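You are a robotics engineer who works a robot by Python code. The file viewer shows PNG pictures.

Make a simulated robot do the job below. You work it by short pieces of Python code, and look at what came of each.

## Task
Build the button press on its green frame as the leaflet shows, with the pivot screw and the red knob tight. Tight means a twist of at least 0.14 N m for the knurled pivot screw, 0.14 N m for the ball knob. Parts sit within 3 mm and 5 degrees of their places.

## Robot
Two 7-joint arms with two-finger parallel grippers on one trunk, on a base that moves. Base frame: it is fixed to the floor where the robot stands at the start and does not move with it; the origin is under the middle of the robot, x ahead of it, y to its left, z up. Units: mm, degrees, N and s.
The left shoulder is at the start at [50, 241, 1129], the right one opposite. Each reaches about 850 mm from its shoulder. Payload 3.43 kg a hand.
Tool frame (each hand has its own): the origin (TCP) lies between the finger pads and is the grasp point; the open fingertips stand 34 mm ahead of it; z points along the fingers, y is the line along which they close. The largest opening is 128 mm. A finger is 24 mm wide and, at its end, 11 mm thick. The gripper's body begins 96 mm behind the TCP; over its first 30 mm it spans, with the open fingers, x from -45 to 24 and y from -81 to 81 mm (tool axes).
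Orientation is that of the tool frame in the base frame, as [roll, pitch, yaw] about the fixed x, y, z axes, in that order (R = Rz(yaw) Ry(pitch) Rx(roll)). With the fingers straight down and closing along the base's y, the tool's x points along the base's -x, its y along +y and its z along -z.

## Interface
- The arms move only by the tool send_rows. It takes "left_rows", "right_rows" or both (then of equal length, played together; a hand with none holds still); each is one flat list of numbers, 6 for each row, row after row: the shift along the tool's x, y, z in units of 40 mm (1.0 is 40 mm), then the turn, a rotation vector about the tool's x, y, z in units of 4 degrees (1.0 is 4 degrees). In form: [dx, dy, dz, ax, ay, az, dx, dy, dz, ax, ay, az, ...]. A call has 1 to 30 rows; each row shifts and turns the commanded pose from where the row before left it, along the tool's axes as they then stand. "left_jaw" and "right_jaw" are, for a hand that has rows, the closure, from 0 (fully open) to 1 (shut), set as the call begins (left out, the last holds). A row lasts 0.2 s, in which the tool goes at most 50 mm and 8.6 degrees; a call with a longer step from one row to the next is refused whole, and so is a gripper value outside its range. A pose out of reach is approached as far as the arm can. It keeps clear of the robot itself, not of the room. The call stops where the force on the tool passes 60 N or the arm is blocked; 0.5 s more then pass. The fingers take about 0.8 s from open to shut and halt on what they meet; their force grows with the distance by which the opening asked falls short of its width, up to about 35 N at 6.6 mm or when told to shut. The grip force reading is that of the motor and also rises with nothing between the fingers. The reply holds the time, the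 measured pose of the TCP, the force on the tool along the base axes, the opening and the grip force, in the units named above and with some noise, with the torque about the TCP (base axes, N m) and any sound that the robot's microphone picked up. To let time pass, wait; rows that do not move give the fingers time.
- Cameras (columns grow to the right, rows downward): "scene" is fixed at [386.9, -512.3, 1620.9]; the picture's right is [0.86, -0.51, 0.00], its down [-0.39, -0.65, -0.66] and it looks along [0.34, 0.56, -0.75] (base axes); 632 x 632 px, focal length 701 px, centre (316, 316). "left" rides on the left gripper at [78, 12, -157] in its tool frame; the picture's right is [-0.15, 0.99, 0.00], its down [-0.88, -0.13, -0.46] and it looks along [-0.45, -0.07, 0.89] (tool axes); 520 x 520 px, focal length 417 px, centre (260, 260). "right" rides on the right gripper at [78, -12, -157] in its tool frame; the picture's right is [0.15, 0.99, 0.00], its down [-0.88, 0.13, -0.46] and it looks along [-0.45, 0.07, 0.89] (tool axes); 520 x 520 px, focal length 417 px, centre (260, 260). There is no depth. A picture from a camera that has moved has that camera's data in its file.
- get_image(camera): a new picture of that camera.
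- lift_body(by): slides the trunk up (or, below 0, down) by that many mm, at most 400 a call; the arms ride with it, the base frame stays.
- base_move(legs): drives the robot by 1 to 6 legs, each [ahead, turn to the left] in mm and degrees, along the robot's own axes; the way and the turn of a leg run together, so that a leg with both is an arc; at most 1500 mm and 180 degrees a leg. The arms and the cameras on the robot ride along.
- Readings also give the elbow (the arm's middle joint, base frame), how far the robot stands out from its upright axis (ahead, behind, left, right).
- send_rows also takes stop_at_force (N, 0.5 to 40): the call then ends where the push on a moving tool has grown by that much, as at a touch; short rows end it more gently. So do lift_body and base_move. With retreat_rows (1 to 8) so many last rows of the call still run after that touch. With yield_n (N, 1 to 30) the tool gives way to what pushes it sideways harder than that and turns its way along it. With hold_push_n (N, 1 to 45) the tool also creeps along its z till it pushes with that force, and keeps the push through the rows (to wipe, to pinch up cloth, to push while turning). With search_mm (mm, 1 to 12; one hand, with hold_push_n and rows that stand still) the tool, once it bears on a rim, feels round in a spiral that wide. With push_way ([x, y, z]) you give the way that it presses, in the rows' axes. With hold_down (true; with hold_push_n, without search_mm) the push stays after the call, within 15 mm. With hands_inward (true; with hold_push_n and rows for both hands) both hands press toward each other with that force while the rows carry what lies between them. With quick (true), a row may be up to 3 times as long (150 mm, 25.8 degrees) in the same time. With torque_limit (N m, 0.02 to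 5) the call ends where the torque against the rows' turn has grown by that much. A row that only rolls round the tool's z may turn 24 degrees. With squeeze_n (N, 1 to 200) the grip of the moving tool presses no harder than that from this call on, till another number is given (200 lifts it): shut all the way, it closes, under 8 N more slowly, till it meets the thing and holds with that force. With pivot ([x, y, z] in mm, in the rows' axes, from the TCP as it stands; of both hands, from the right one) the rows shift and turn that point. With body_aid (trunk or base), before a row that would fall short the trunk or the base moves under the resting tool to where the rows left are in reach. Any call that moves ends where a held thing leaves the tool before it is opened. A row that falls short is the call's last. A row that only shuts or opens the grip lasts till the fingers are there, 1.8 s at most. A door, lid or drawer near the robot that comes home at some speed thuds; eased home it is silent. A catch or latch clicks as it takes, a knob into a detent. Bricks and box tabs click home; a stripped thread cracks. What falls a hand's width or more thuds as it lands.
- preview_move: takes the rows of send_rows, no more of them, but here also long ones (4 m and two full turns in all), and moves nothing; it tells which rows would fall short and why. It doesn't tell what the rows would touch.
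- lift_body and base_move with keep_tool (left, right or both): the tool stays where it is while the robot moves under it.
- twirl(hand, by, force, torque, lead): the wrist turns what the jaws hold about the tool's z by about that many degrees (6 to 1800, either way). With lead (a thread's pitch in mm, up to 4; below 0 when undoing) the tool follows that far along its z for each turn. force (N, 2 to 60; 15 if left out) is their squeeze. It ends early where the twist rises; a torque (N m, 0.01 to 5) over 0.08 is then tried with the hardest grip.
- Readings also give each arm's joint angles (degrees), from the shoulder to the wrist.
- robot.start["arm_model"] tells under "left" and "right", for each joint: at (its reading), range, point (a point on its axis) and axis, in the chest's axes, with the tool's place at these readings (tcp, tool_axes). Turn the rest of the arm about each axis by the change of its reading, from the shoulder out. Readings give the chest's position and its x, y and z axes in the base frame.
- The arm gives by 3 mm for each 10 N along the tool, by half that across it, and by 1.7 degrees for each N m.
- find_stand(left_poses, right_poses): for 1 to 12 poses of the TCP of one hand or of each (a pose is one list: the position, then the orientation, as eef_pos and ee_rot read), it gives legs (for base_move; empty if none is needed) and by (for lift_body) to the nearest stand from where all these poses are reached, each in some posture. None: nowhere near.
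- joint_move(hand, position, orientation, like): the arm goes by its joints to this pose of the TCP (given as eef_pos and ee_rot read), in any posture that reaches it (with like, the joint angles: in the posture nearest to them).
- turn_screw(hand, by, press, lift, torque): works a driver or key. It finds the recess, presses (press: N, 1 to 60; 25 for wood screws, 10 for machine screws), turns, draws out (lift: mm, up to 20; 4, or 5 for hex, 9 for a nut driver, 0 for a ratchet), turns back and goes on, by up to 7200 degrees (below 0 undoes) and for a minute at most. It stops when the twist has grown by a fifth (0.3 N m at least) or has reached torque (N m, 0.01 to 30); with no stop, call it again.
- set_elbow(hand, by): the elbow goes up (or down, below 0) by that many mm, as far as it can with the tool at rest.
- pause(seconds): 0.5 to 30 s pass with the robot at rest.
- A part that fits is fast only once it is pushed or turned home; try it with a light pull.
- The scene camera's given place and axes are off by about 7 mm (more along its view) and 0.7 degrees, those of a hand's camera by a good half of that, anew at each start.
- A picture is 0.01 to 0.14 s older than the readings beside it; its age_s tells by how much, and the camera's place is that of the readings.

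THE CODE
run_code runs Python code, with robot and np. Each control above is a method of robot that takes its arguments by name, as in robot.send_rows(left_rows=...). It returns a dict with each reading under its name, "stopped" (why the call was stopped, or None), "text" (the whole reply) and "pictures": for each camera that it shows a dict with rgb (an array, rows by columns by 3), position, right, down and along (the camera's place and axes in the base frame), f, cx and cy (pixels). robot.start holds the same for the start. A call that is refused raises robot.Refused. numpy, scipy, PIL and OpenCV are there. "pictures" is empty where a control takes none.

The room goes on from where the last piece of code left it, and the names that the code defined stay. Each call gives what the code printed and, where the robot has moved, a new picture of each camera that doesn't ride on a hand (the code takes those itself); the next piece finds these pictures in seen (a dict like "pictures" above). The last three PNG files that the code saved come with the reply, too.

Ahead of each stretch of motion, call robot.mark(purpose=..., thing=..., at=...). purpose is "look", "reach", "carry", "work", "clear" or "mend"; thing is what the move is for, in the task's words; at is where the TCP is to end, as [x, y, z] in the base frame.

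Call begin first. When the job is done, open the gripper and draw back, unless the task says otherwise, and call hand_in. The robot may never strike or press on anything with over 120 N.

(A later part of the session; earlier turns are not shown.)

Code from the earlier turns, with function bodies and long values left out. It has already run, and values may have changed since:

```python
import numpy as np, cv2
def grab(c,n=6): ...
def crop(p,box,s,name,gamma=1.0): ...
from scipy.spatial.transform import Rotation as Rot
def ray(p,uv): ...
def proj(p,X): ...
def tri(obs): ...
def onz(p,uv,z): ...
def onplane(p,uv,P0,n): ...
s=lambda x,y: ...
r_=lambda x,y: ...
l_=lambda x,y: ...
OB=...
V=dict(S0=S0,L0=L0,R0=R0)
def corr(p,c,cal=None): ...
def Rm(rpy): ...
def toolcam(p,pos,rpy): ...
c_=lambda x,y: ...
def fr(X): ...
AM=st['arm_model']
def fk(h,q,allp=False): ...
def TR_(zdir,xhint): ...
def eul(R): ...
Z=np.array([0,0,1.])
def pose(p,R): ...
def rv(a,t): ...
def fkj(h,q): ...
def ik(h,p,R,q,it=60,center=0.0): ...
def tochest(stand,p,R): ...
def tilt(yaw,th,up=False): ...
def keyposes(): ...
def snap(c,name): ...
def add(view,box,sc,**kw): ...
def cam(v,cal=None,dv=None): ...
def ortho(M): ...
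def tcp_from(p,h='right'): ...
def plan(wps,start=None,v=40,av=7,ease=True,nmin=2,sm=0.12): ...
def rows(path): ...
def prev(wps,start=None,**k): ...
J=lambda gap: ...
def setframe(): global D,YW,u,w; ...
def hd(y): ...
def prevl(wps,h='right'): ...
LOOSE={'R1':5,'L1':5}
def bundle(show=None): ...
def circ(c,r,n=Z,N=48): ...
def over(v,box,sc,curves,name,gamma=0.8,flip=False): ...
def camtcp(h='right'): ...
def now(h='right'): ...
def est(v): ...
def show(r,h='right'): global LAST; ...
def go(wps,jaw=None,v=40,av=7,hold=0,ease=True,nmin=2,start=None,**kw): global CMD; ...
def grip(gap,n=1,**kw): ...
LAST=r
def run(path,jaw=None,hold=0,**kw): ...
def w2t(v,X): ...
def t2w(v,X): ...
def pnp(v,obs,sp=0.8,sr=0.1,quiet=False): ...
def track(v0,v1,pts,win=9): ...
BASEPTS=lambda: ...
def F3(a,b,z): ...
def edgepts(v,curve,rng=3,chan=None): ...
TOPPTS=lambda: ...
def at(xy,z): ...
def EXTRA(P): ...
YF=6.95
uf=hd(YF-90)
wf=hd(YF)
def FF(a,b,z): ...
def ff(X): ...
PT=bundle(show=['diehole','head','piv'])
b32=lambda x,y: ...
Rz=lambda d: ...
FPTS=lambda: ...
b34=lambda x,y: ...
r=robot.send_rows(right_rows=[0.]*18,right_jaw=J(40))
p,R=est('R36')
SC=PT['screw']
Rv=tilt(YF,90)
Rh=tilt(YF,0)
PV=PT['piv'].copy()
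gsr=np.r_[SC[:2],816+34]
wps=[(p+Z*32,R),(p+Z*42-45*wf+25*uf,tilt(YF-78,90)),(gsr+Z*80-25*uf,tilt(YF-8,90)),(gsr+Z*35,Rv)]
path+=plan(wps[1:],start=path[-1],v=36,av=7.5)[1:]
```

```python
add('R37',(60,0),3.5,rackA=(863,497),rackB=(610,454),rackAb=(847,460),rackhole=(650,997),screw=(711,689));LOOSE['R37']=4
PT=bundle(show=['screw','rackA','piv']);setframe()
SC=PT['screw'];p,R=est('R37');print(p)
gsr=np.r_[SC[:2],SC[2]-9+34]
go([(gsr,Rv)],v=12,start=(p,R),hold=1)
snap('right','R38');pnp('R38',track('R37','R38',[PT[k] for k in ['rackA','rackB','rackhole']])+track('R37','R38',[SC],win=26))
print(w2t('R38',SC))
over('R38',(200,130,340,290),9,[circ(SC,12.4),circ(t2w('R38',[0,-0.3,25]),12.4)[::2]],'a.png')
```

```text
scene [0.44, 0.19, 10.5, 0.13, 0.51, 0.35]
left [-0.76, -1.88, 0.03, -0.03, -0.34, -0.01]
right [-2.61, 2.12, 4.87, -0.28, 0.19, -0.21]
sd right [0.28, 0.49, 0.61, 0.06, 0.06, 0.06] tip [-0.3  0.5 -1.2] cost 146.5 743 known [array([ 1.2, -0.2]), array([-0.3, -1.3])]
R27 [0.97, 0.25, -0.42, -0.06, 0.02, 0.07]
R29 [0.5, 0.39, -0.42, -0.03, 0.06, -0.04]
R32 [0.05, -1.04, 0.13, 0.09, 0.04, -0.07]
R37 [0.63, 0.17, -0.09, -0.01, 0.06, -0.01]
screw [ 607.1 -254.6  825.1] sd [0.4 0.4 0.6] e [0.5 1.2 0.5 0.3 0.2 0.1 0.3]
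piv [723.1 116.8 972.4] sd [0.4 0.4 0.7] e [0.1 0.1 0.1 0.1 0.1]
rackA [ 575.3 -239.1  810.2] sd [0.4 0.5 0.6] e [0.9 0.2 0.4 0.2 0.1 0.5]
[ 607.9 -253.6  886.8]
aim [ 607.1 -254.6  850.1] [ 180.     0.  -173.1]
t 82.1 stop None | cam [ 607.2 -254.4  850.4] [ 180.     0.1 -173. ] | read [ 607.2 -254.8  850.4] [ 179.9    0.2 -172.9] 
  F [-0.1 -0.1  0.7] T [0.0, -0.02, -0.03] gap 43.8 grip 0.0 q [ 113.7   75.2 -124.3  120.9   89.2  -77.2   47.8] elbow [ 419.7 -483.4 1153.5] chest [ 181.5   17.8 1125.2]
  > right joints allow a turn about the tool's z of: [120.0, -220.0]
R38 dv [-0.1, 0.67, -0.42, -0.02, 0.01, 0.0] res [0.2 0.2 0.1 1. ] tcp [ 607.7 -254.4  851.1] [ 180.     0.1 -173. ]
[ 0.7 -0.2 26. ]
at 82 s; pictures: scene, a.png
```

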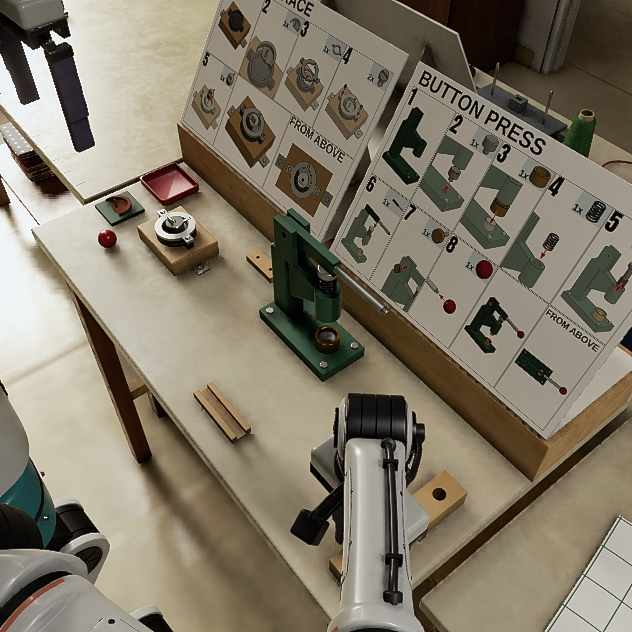

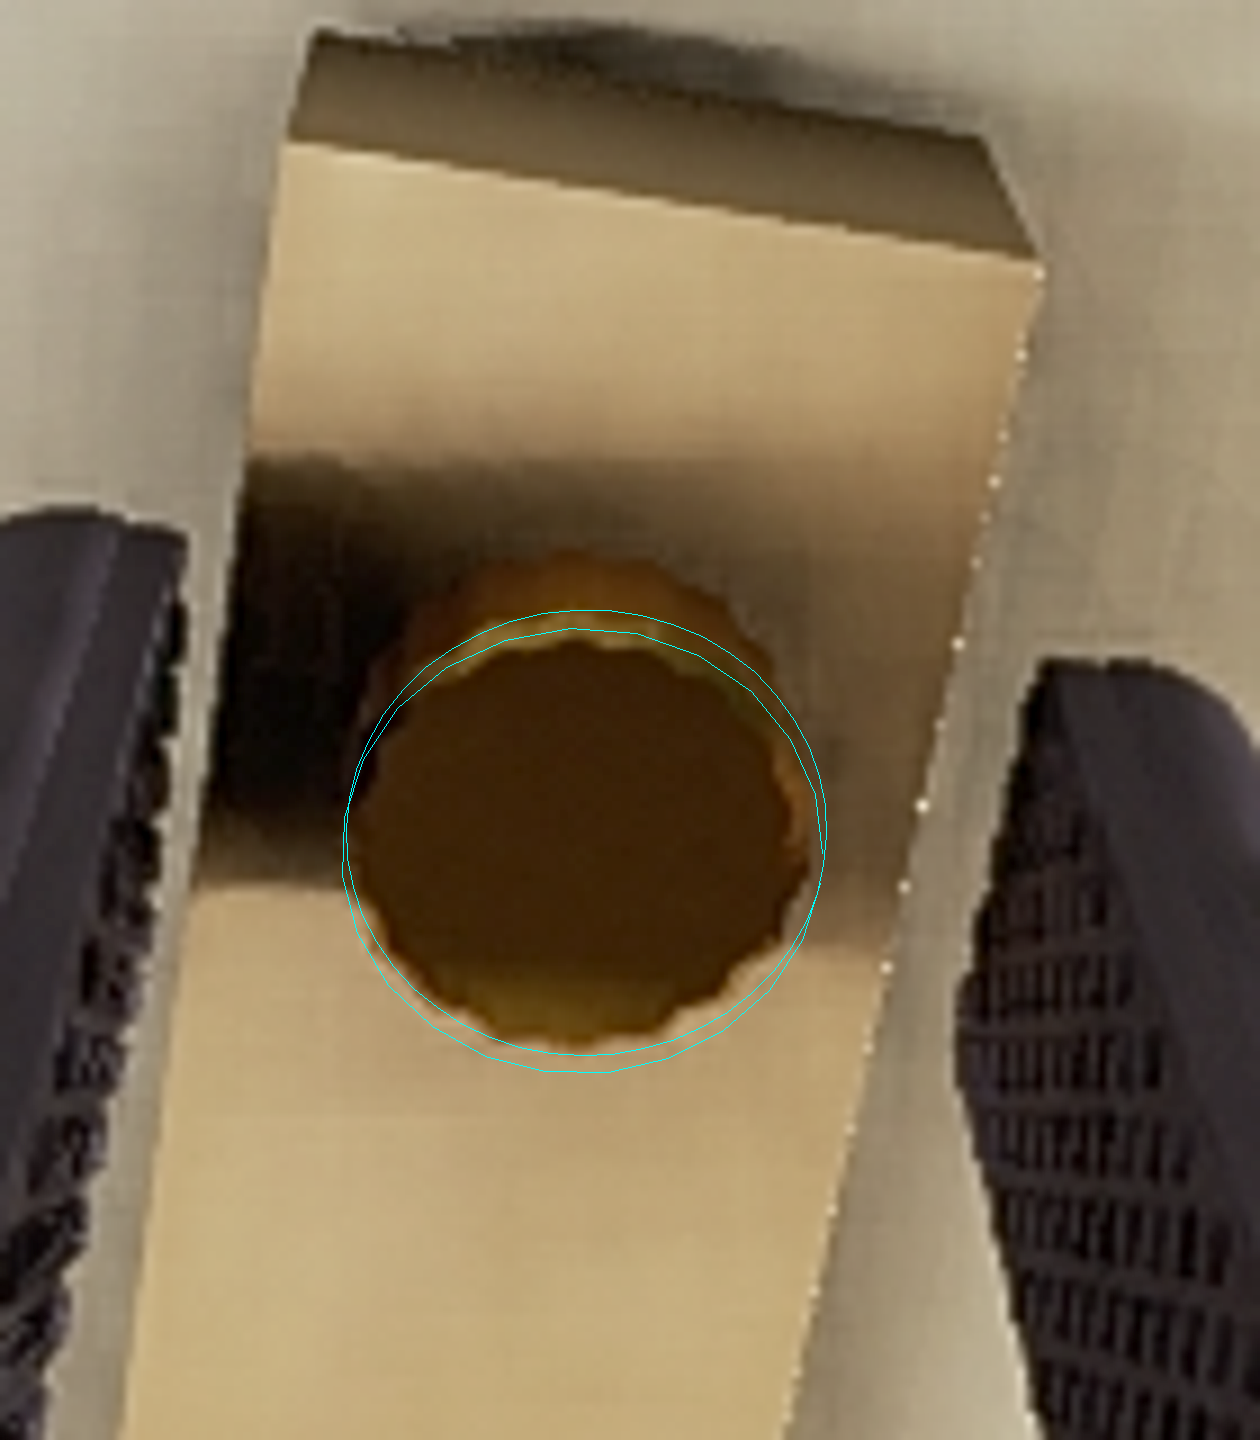

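```python
p,R=est('R38')
run([(p,R),(p+R@[0.5,0,1.3],R)],jaw=1.0,hold=3)
snap('right','R39');p,R=pnp('R39',track('R38','R39',[PT[k] for k in ['rackA','rackB']]))
sct=w2t('R39',SC);print(sct)
over('R39',(200,130,340,290),9,[circ(SC,12.4)],'b.png')
PV=PT['piv'].copy()
tgt=PV-(sct[2]+11+32+12)*wf
robot.mark(purpose='carry',thing='knurled pivot screw',at=(PV-(sct[2]+11+6)*wf).tolist())
wps=[(p+Z*70+20*wf-15*uf,tilt(YF,86)),(FF(110,-100,950),tilt(YF,62)),(FF(-30,-110,970),tilt(YF,17)),(tgt,Rh)]
prevl([(p+Z*36,R)]+wps+[(tgt+45*wf,Rh)])
path=plan([(p+Z*36,R)],v=12,ease=False,start=(p,R));path+=plan(wps,start=path[-1],v=36,av=7)[1:]
print(len(path))
run(path,hold=2)
snap('right','R40');snap('scene','S40');snap('left','L40')
over('R40',(100,20,480,380),4,[circ(PV,4.5,wf)]+[PT[k] for k in ['ch1','ch2','ch3','ch4','ch5','boltFL','cFLt']],'a.png',gamma=0.7)
```

```text
4 rows, aim [ 607.2 -254.4  849.8] [ 180.     0.1 -173. ]
t 82.9 stop None | cam [ 606.6 -255.3  848.4] [-180.     0.1 -173. ] | read [ 606.4 -254.9  849.3] [ 179.9    0.2 -172.9] 
  F [ 0.4 -0.2  0.3] T [0.0, -0.01, 0.0] gap 23.6 grip 35.2 q [ 113.5   75.5 -124.4  121.    88.9  -77.    47.7] elbow [ 418.3 -484.2 1150.6] chest [ 181.5   17.8 1125.2]
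  > right joints allow a turn about the tool's z of: [120.0, -220.0]
R39 dv [-0.15, 0.82, -0.09, -0.03, -0.01, -0.0] res [0.1 0.1] tcp [ 607.4 -255.2  848.9] [-180.     0.2 -173. ]
[ 0.2  0.7 23.8]
every row is in reach
20
21 rows, aim [644.9 107.3 972.4] [-7. 90.  0.]
t 87.2 stop None | cam [645.  106.1 972.1] [-169.    89.6 -162.3] | read [644.2 107.7 971.1] [-164.2   89.7 -157.4] 
  F [ 0.8  0.2 -0.9] T [0.04, 0.01, -0.03] gap 23.6 grip 35.8 q [ 106.9  -14.4 -132.9  116.6   28.1 -115.2  146.9] elbow [ 539.9  -65.2 1201.6] chest [ 181.    17.8 1127.9]
  > right joints allow a turn about the tool's z of: [20.0, -10.0]
at 87 s; pictures: scene, b.png, a.png
```

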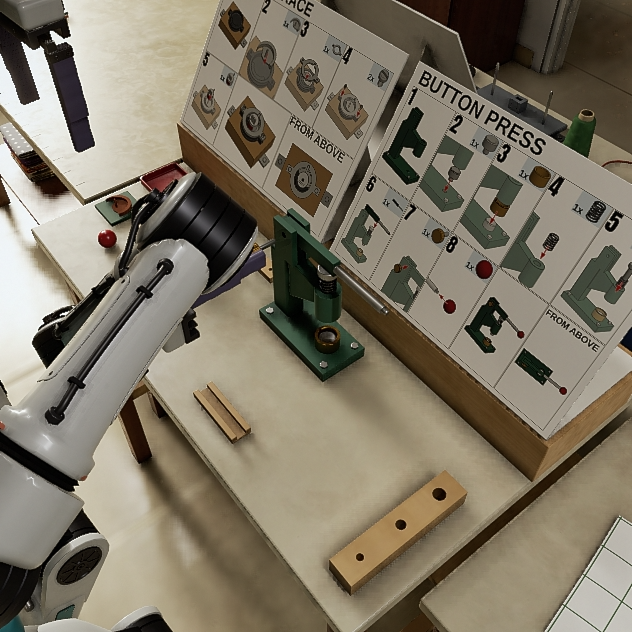

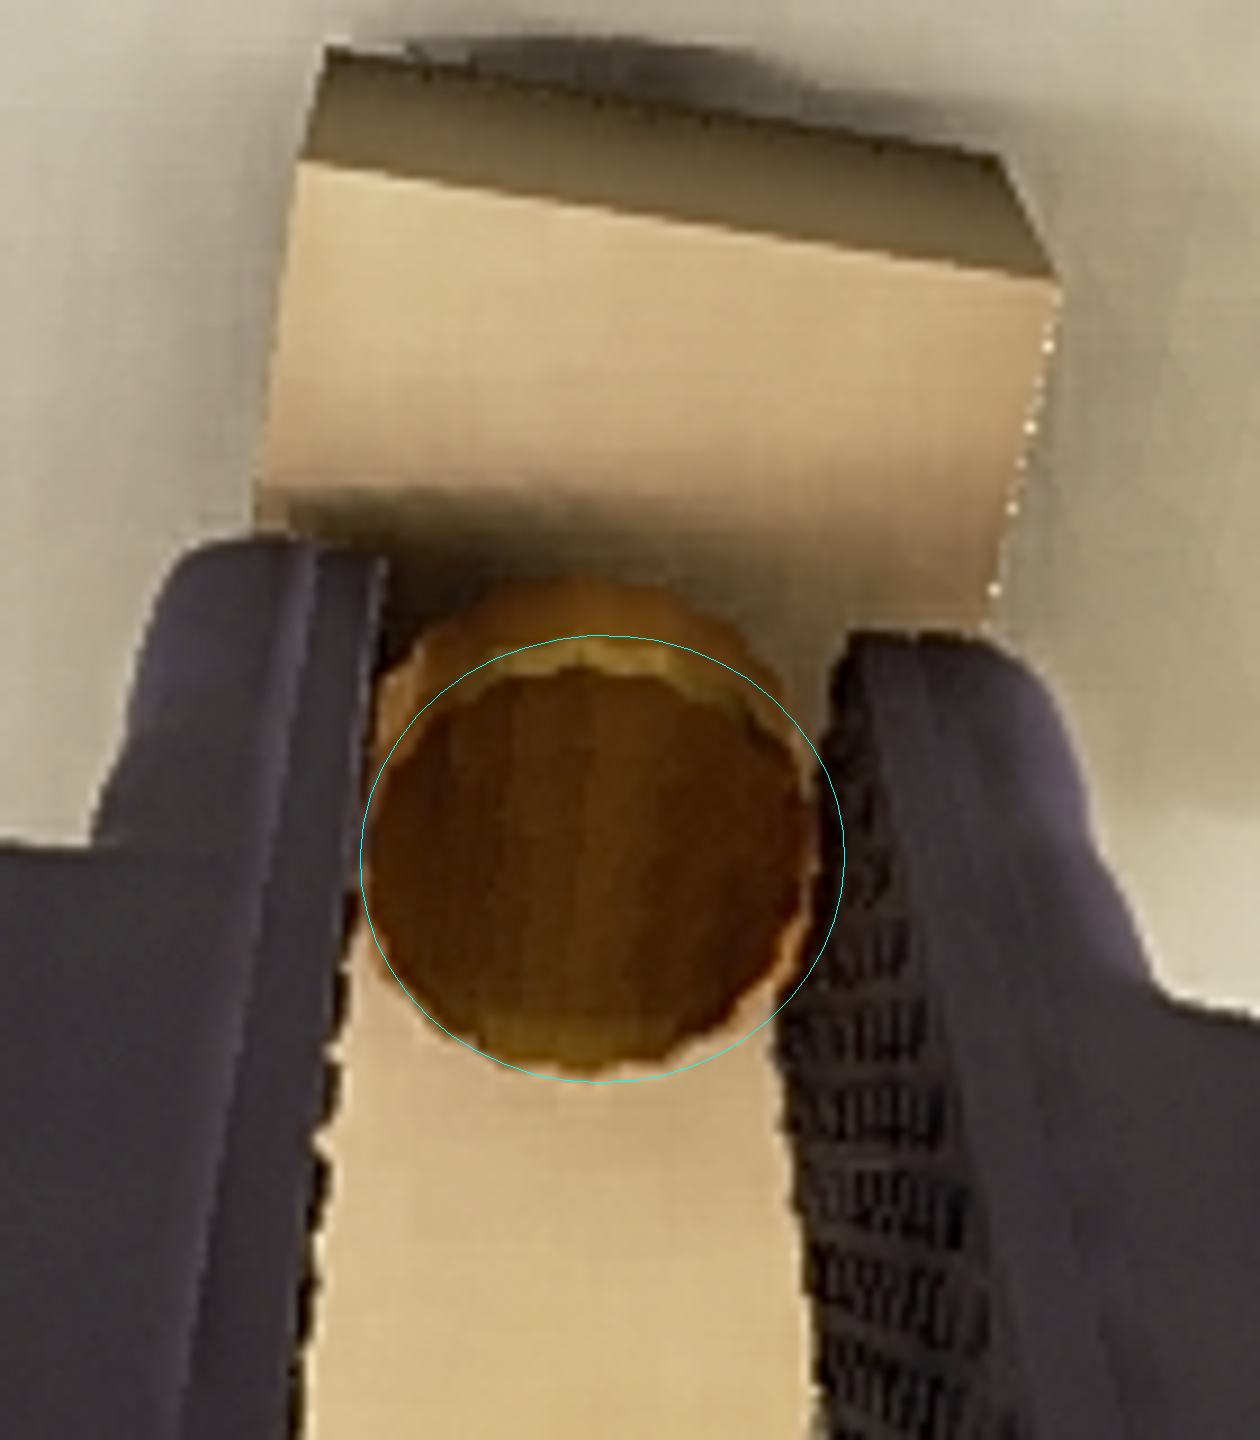

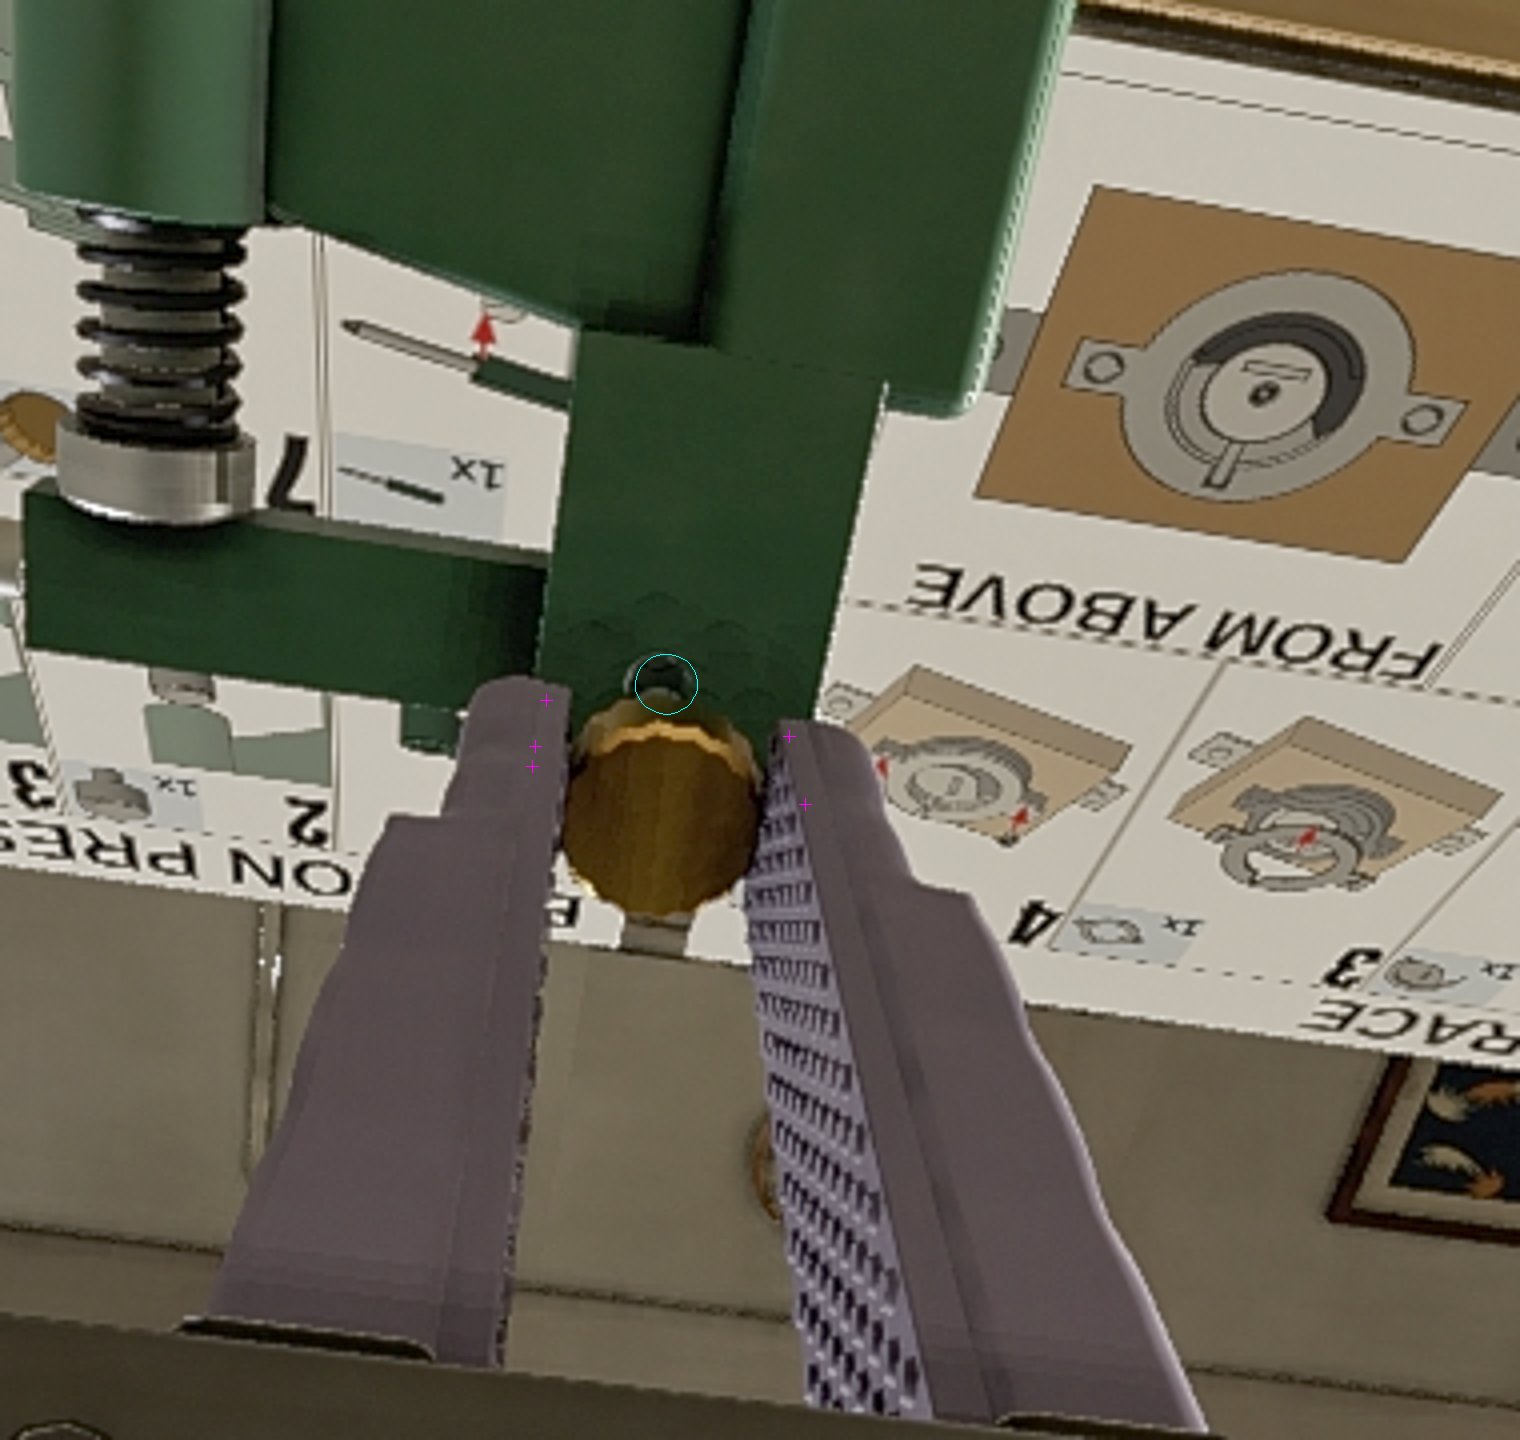

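```python
def chest():
    return np.array(LAST['chest position']),np.array(LAST['chest axes']).T
def ik_elbow(h,p,R,q,ez,it=80):
    rg=np.array(AM[h]['range']);q=np.array(q,float)
    for i in range(it):
        P_,R_,pts,Jm=fkj(h,q);e=np.r_[p-P_,300*Rot.from_matrix(R@R_.T).as_rotvec(),0.3*(ez-pts[3][2])]
        axs=Jm[3:].T/300;Je=np.r_[np.cross(axs[:3],pts[3]-pts[:3])[:,2],0,0,0,0]*0.3
        JJ=np.r_[Jm,[Je]];dq=np.degrees(np.linalg.solve(JJ.T@JJ+10*np.eye(7),JJ.T@e));dq*=min(1,5/np.abs(dq).max());q+=dq
    return q,np.linalg.norm(e),pts
cp,cR=chest()
for dd in (0,45):
    q=np.array(LAST['right_joint angles'])
    for ez in (1200,1150,1100,1050,1000,950,920,890,860):
        q,e,pts=ik_elbow('right',cR.T@(tgt+dd*wf-cp),cR.T@Rh,q,ez-cp[2]);print(dd,ez,q.round(),round(e,1),(cR@pts[3]+cp).round())
crop(V['R40'],(235,170,300,255),16,'a.png',0.55)
crop(V['S40'],(230,205,320,295),14,'b.png',0.7);crop(V['L40'],(0,200,260,440),5,'c.png',0.8)
```

```text
0 1200 [ 107.  -14. -133.  117.   27. -115.  147.] 0.0 [ 542.  -67. 1200.]
0 1150 [  96.   -6. -126.  117.   12. -120.  132.] 0.0 [ 568. -106. 1150.]
0 1100 [  87.    1. -119.  117.   -2. -121.  118.] 0.0 [ 576. -137. 1100.]
0 1050 [  77.    5. -112.  117.  -15. -120.  106.] 0.0 [ 572. -163. 1050.]
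0 1000 [  66.    8. -103.  117.  -27. -116.   94.] 0.0 [ 557. -182. 1000.]
0 950 [  55.   10.  -94.  117.  -38. -109.   83.] 0.0 [ 530. -197.  950.]
0 920 [  48.   10.  -88.  117.  -44. -104.   77.] 0.0 [ 506. -202.  920.]
0 890 [ 39.   9. -81. 117. -50. -98.  71.] 0.0 [ 475. -203.  890.]
0 860 [ 29.   7. -73. 117. -57. -90.  65.] 0.0 [ 432. -199.  860.]
45 1200 [ 106.  -10. -134.  111.   23. -108.  143.] 0.0 [ 552.  -87. 1200.]
45 1150 [  96.   -2. -126.  111.    9. -112.  129.] 0.0 [ 574. -127. 1150.]
45 1100 [  87.    4. -117.  111.   -4. -112.  116.] 0.0 [ 580. -158. 1100.]
45 1050 [  77.    9. -109.  111.  -15. -110.  105.] 0.0 [ 575. -181. 1050.]
45 1000 [  66.   11.  -99.  111.  -26. -107.   94.] 0.0 [ 558. -197. 1000.]
45 950 [  55.   12.  -89.  111.  -36. -101.   83.] 0.0 [ 530. -206.  950.]
45 920 [ 47.  11. -82. 111. -42. -96.  77.] 0.0 [ 506. -208.  920.]
45 890 [ 39.  10. -74. 111. -48. -90.  71.] 0.0 [ 475. -204.  890.]
45 860 [ 29.   6. -65. 111. -54. -81.  65.] 0.0 [ 432. -194.  860.]
at 87 s; pictures: a.png, b.png, c.png
```

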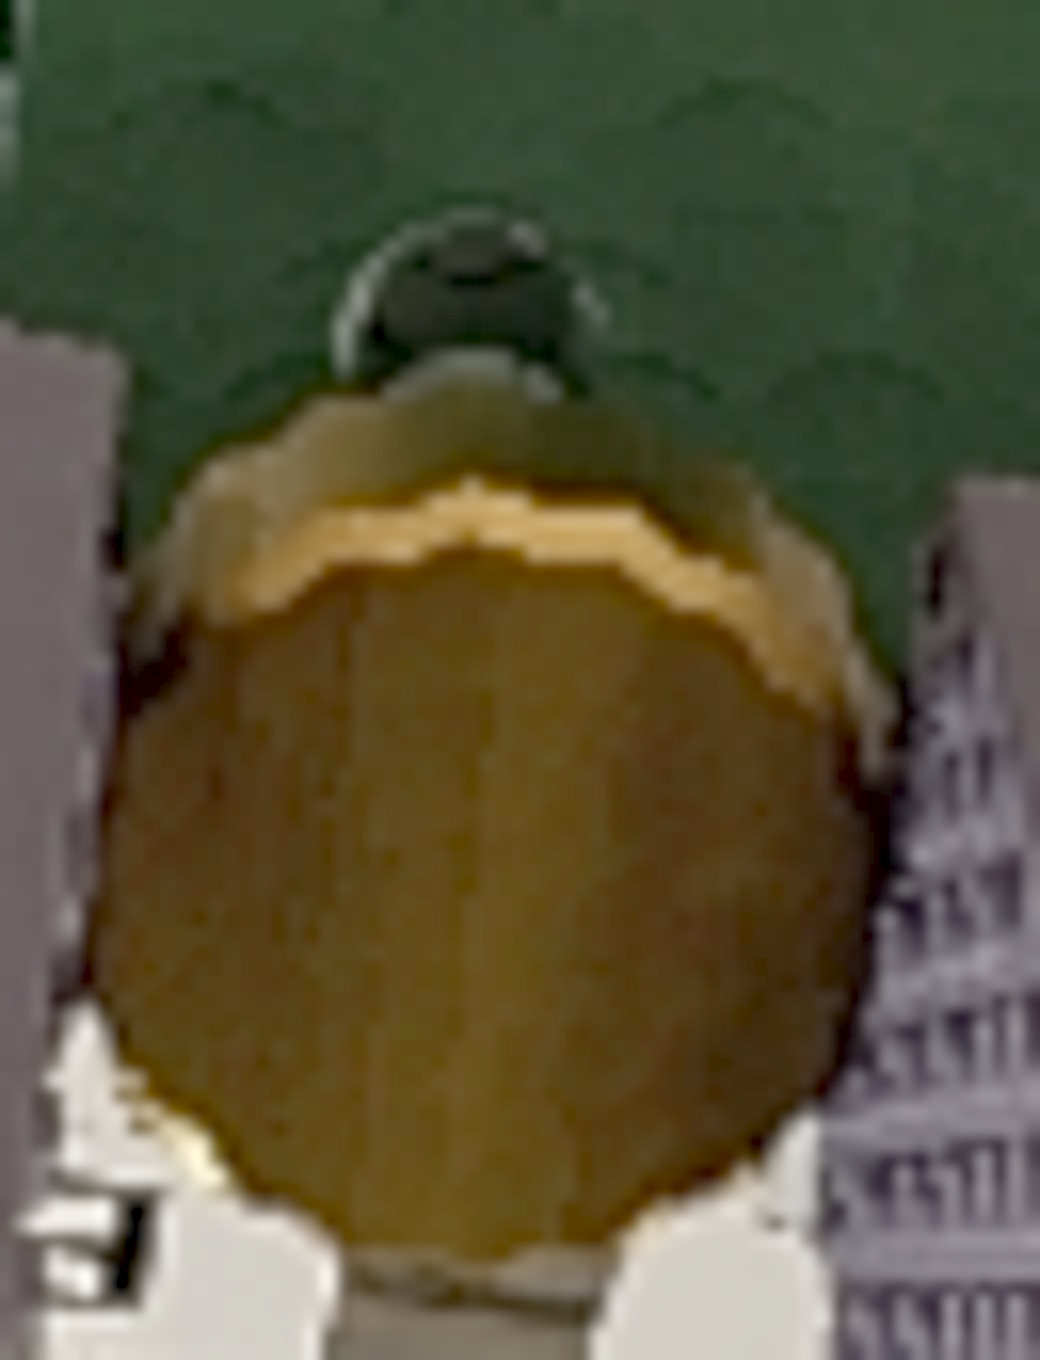

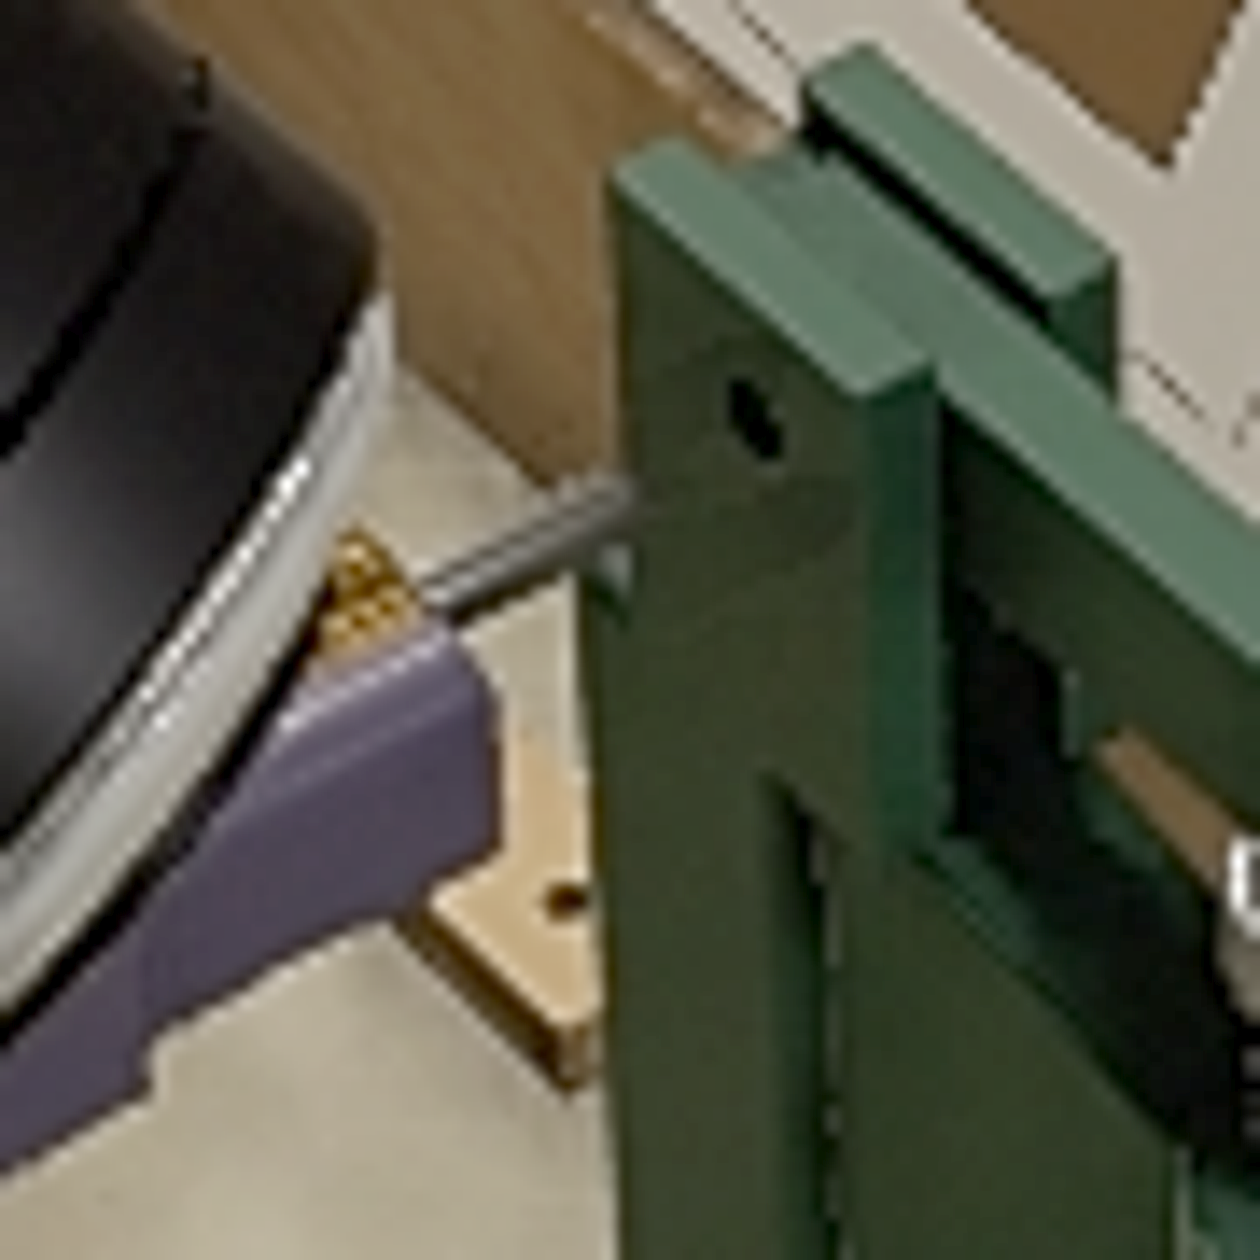

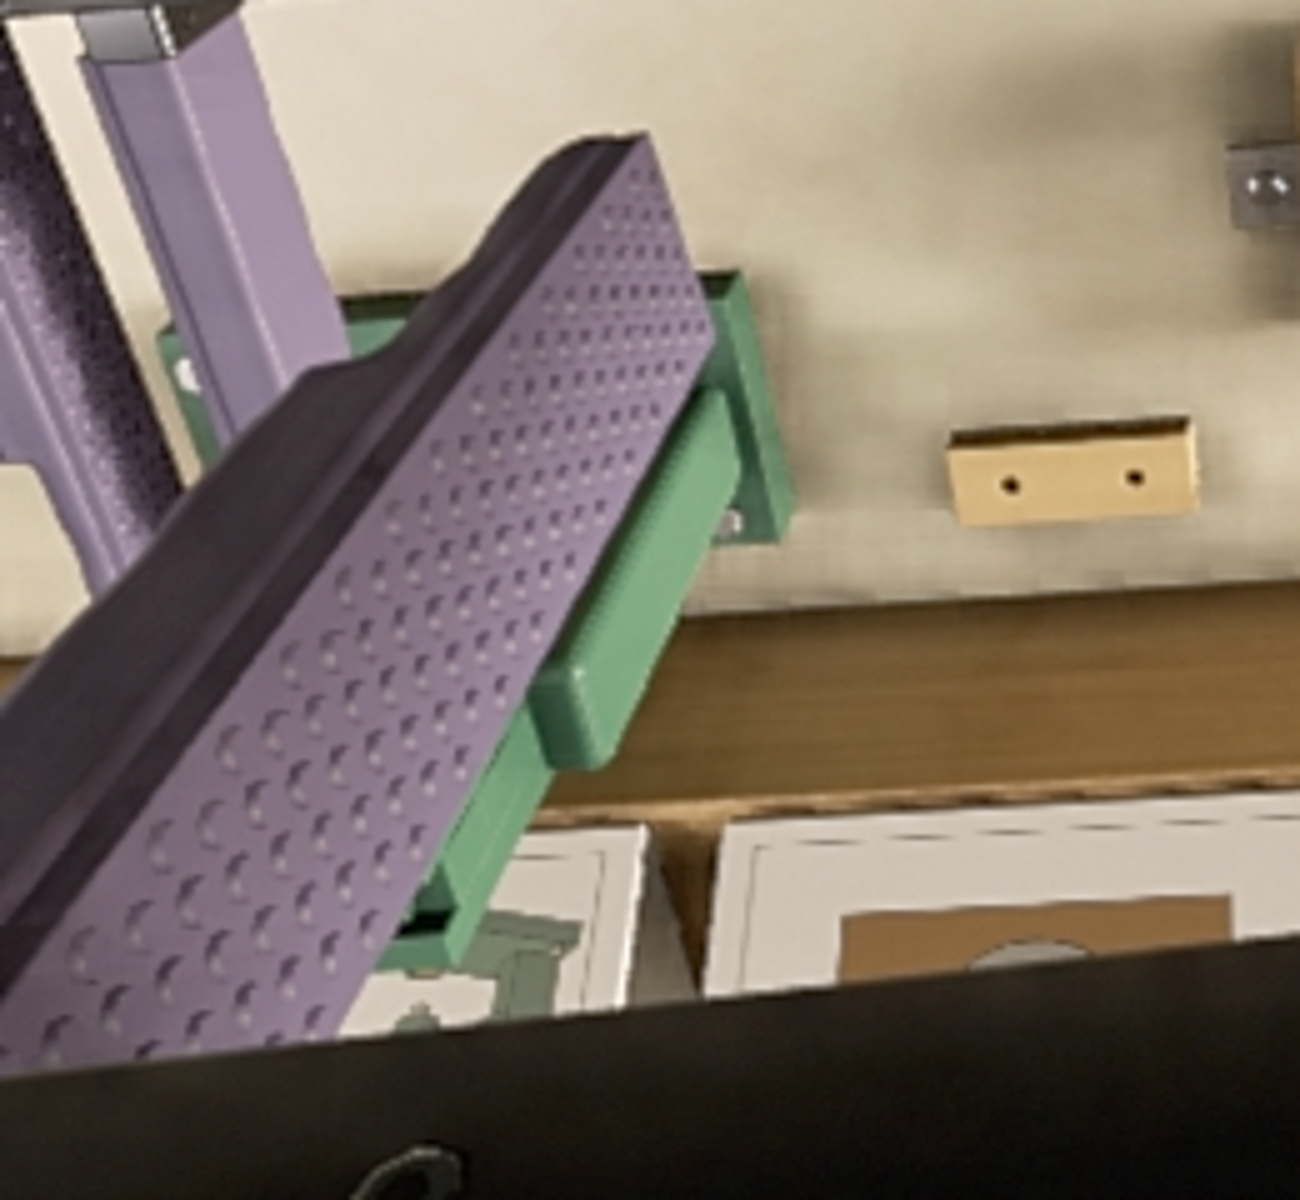

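```python
for ang in (-60,-120,-200,-280,25,60):
    rw=[0,0,40/40,0,0,0, 0,0,0,0,0,ang/4]
    print(ang,robot.preview_move(right_rows=rw)['text'])
for name,dc in (('now',np.zeros(3)),('back60',-60*cR[:,0]),('back100',-100*cR[:,0]),('up100',100*Z)):
    for dd in (0,40):
        q=np.array(LAST['right_joint angles']);o=[]
        for ez in (100,70,20,-30,-80,-130,-180,-230):
            q,e,pts=ik_elbow('right',cR.T@(tgt+dd*wf-cp-dc),cR.T@Rh,q,ez);o.append((ez,int(q[1]),int(q[5]),int(q[6])))
        print(name,dd,o)
```

```text
-60 every row is in reach
-120 every row is in reach
-200 every row is in reach
-280 every row is in reach
25 every row is in reach
60 every row is in reach
now 0 [(100, -20, -110, 155), (70, -13, -115, 146), (20, -5, -120, 131), (-30, 0, -121, 117), (-80, 5, -119, 105), (-130, 8, -115, 93), (-180, 10, -109, 82), (-230, 9, -99, 72)]
now 40 [(100, -17, -104, 152), (70, -10, -109, 142), (20, -1, -112, 128), (-30, 4, -113, 116), (-80, 8, -111, 104), (-130, 11, -107, 93), (-180, 11, -101, 83), (-230, 10, -92, 72)]
back60 0 [(100, -16, -100, 151), (70, -9, -105, 141), (20, -1, -108, 127), (-30, 4, -109, 115), (-80, 8, -107, 103), (-130, 11, -103, 93), (-180, 11, -97, 83), (-230, 9, -88, 72)]
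back60 40 [(100, -16, -93, 150), (70, -7, -98, 140), (20, 0, -101, 126), (-30, 6, -101, 114), (-80, 10, -99, 103), (-130, 11, -95, 93), (-180, 11, -89, 83), (-230, 8, -81, 72)]
back100 0 [(100, -16, -93, 150), (70, -8, -98, 140), (20, 0, -101, 126), (-30, 6, -101, 114), (-80, 9, -99, 103), (-130, 11, -95, 93), (-180, 10, -89, 83), (-230, 7, -81, 72)]
back100 40 [(100, -17, -85, 151), (70, -8, -90, 140), (20, 0, -93, 126), (-30, 6, -93, 114), (-80, 9, -91, 103), (-130, 11, -88, 93), (-180, 10, -82, 83), (-230, 5, -73, 71)]
up100 0 [(100, -51, -91, 181), (70, -51, -91, 181), (20, -30, -108, 164), (-30, -14, -117, 145), (-80, -4, -118, 129), (-130, 2, -115, 115), (-180, 8, -109, 102), (-230, 11, -99, 92)]
up100 40 [(100, -46, -88, 178), (70, -46, -89, 178), (20, -26, -103, 160), (-30, -10, -110, 142), (-80, -1, -110, 127), (-130, 5, -107, 114), (-180, 10, -101, 102), (-230, 11, -92, 92)]
at 87 s; pictures: scene
```

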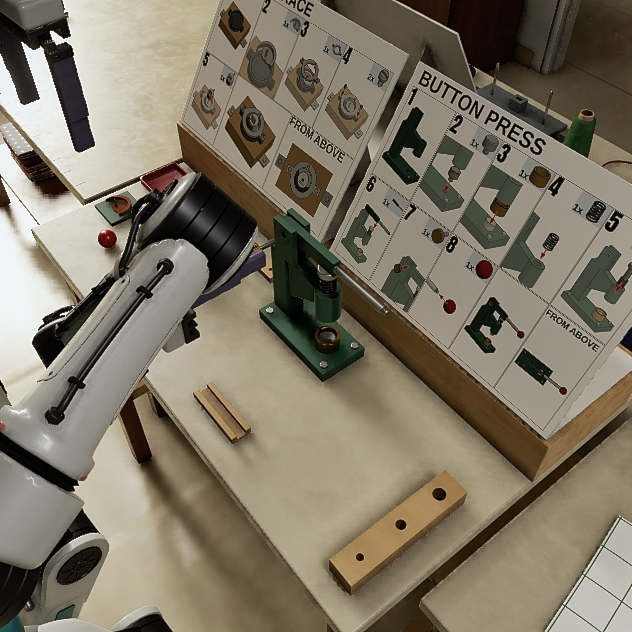

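```python
snap('right','R40')
add('R40',(235,170),16,piv=(472,340))
add('R40',(100,20),4,cb1=(579,327),cb2=(887,381),lvA=(25,647),lvB=(25,492))
add('R16',(130,20),4,cb1=(1071,697),cb2=(1347,765))
add('R28',(120,100),4,cb1=(1028,464),piv=(1271,673),ch2=(1177,692),ch3=(1136,760),boltFL=(1110,262),boltBR=(384,277),cBRt=(319,302),cFLt=(1196,234))
add('R1',(185,205),8,cb1=(686,718))
add('S37',(255,190),9,lvA=(703,675),lvB=(700,775))
add('R36',(200,0),4,lvA=(171,1179),ch1=(230,78),ch4=(573,139),ch2=(170,551),ch5=(477,596),boltFL=(170,91))
del OB['cb2']['R16'],OB['lvB']
for v in ['R40','R28','R36']:LOOSE[v]=4.5
PT=bundle(show=['piv','cb1','lvA']);setframe();PV=PT['piv'].copy()
print(ff(PV),ff(PT['lvA']),ff(PT['cb1']))
p,R=est('R40');print('tcp',ff(p),'z axis',np.degrees([R[:,2]@uf,R[2,2]]),'hole in tool',w2t('R40',PV))
ax=lambda z,x=0.2,y=0:t2w('R40',[x,y,z])
cs=[circ(ax(23.8),12,R[:,2]),circ(ax(34.8),12,R[:,2]),circ(ax(64.8),4,R[:,2]),circ(PV,4.6,wf)]
over('R40',(235,170,300,255),16,cs,'a.png',0.55)
over('S40',(240,220,300,270),20,cs,'b.png',0.6)
```

```text
scene [0.49, -0.2, 10.37, 0.11, 0.52, 0.37]
left [-0.73, -1.98, 0.07, -0.04, -0.35, -0.0]
right [-2.6, 2.11, 4.89, -0.26, 0.18, -0.18]
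sd right [0.26, 0.44, 0.55, 0.06, 0.06, 0.06] tip [-0.3  0.5 -1.1] cost 156.8 801 known [array([ 1.2, -0.3]), array([-0.3, -1.3])]
R32 [0.06, -0.93, -0.07, 0.06, 0.03, -0.06]
R36 [-0.13, -0.66, 1.1, 0.12, 0.02, 0.04]
R37 [0.6, 0.19, -0.11, -0.01, 0.07, -0.02]
R40 [1.05, -0.16, 0.62, 0.01, 0.05, 0.09]
piv [723.2 116.8 972.2] sd [0.3 0.4 0.6] e [0.1 0.2 0.  0.1 0.1 0.1 0.1]
cb1 [725.5  99.3 925.9] sd [0.4 0.4 0.6] e [0.2 0.3 0.3 0.4]
lvA [743.9  25.3 983.7] sd [0.4 0.5 0.6] e [0.1 0.8 0.2]
[-76.5 -15.7 972.2] [ 16.9  -6.2 983.7] [-58.8 -15.5 925.9]
tcp [-76.5 -93.9 972.1] z axis [ 0.2 -0.4] hole in tool [-0.8  0.3 78.2]
at 87 s; pictures: a.png, b.png
```

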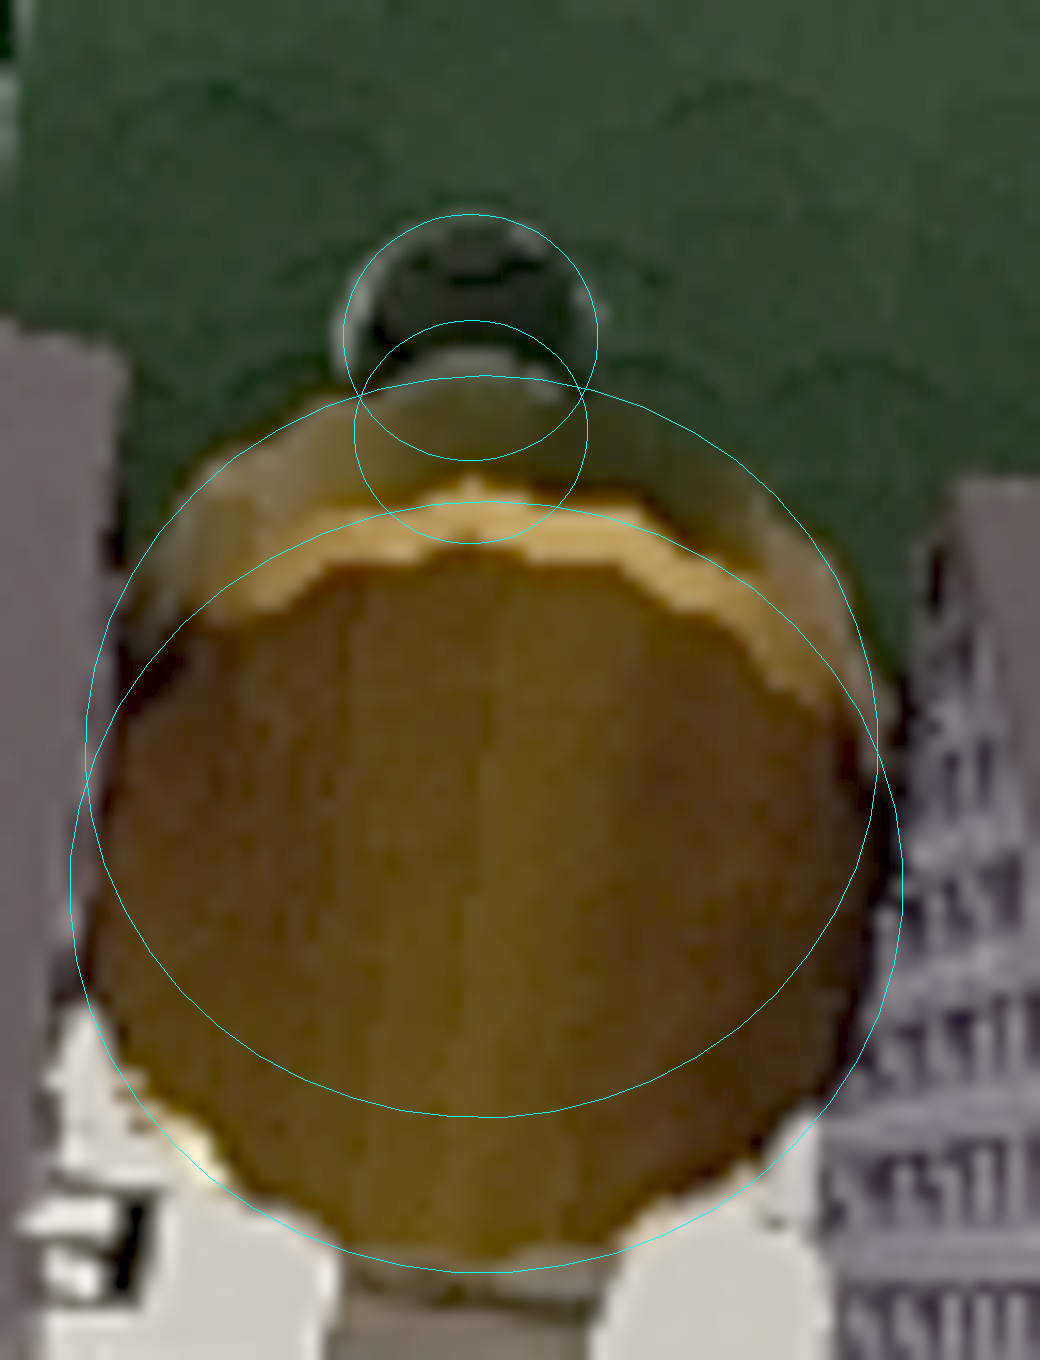

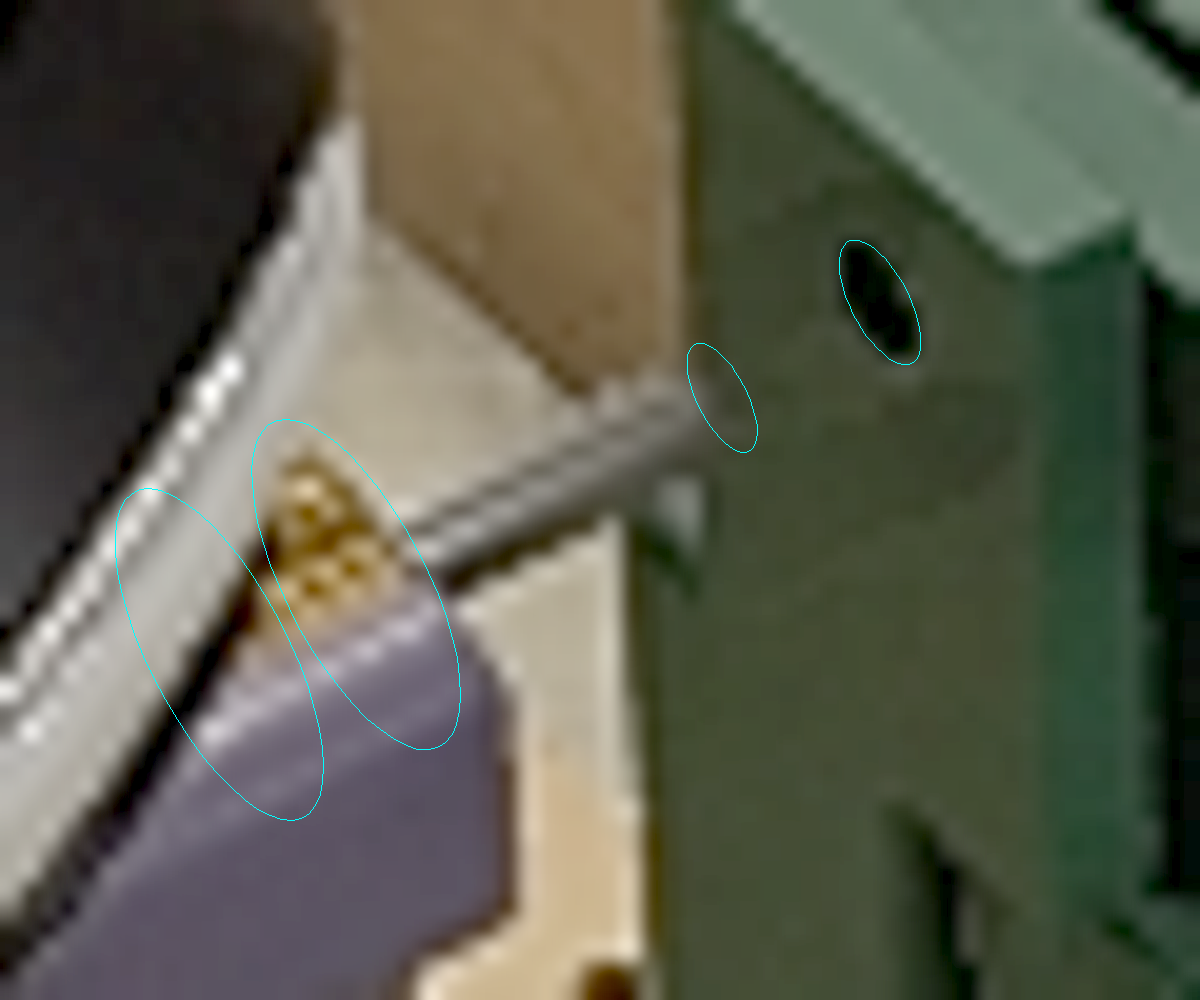

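```python
sx=np.array([0.2,0,0])
def sp(d,e=(0,0)): return (PV-d*wf-Rh@sx+e[0]*uf+e[1]*Z,Rh)
go([sp(66.5)],v=6,start=(p,R),hold=2)
snap('right','R41');snap('scene','S41')
PVP=lambda:[PT['cb1'],PT['lvA'],FF(-100,-15.6,926),FF(-18,-9,919),FF(-59,-15.6,961),FF(13,-3,951)]
ob=track('R40','R41',PVP(),win=8);pnp('R41',ob)
p,R=est('R41');print('tcp',ff(p),'z axis',np.degrees([R[:,2]@uf,R[2,2]]),'hole in tool',w2t('R41',PV))
ax=lambda z,x=0.2,y=0:t2w('R41',[x,y,z])
cs=[circ(ax(62),4,R[:,2]),circ(PV,4.6,wf)]
over('R41',(235,170,300,255),16,cs,'a.png',0.55)
over('S41',(250,215,310,265),20,cs,'b.png',0.6)
```

```text
aim [657.1 108.8 972.4] [-7. 90.  0.]
t 88.1 stop None | cam [657.1 108.5 972.1] [14.5 89.8 21.8] | read [655.5 108.1 970.9] [-1.3 89.7  6. ] 
  F [ 0.2 -0.3  0. ] T [0.03, 0.02, 0.0] gap 23.6 grip 35.3 q [ 105.3  -12.2 -133.2  115.3   24.  -114.3  144.5] elbow [ 545.5  -74.6 1196.1] chest [ 182.2   17.8 1128.7]
  > right joints allow a turn about the tool's z of: [30.0, -20.0]
R41 dv [0.29, -0.07, 0.15, -0.0, 0.02, -0.01] res [0.6 0.5 0.  0.2] tcp [657.3 108.9 972. ] [ 9.2 89.8 16.4]
tcp [-76.5 -82.  972. ] z axis [-0.3  0.2] hole in tool [-0.  -0.4 66.4]
at 88 s; pictures: scene, a.png, b.png
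```

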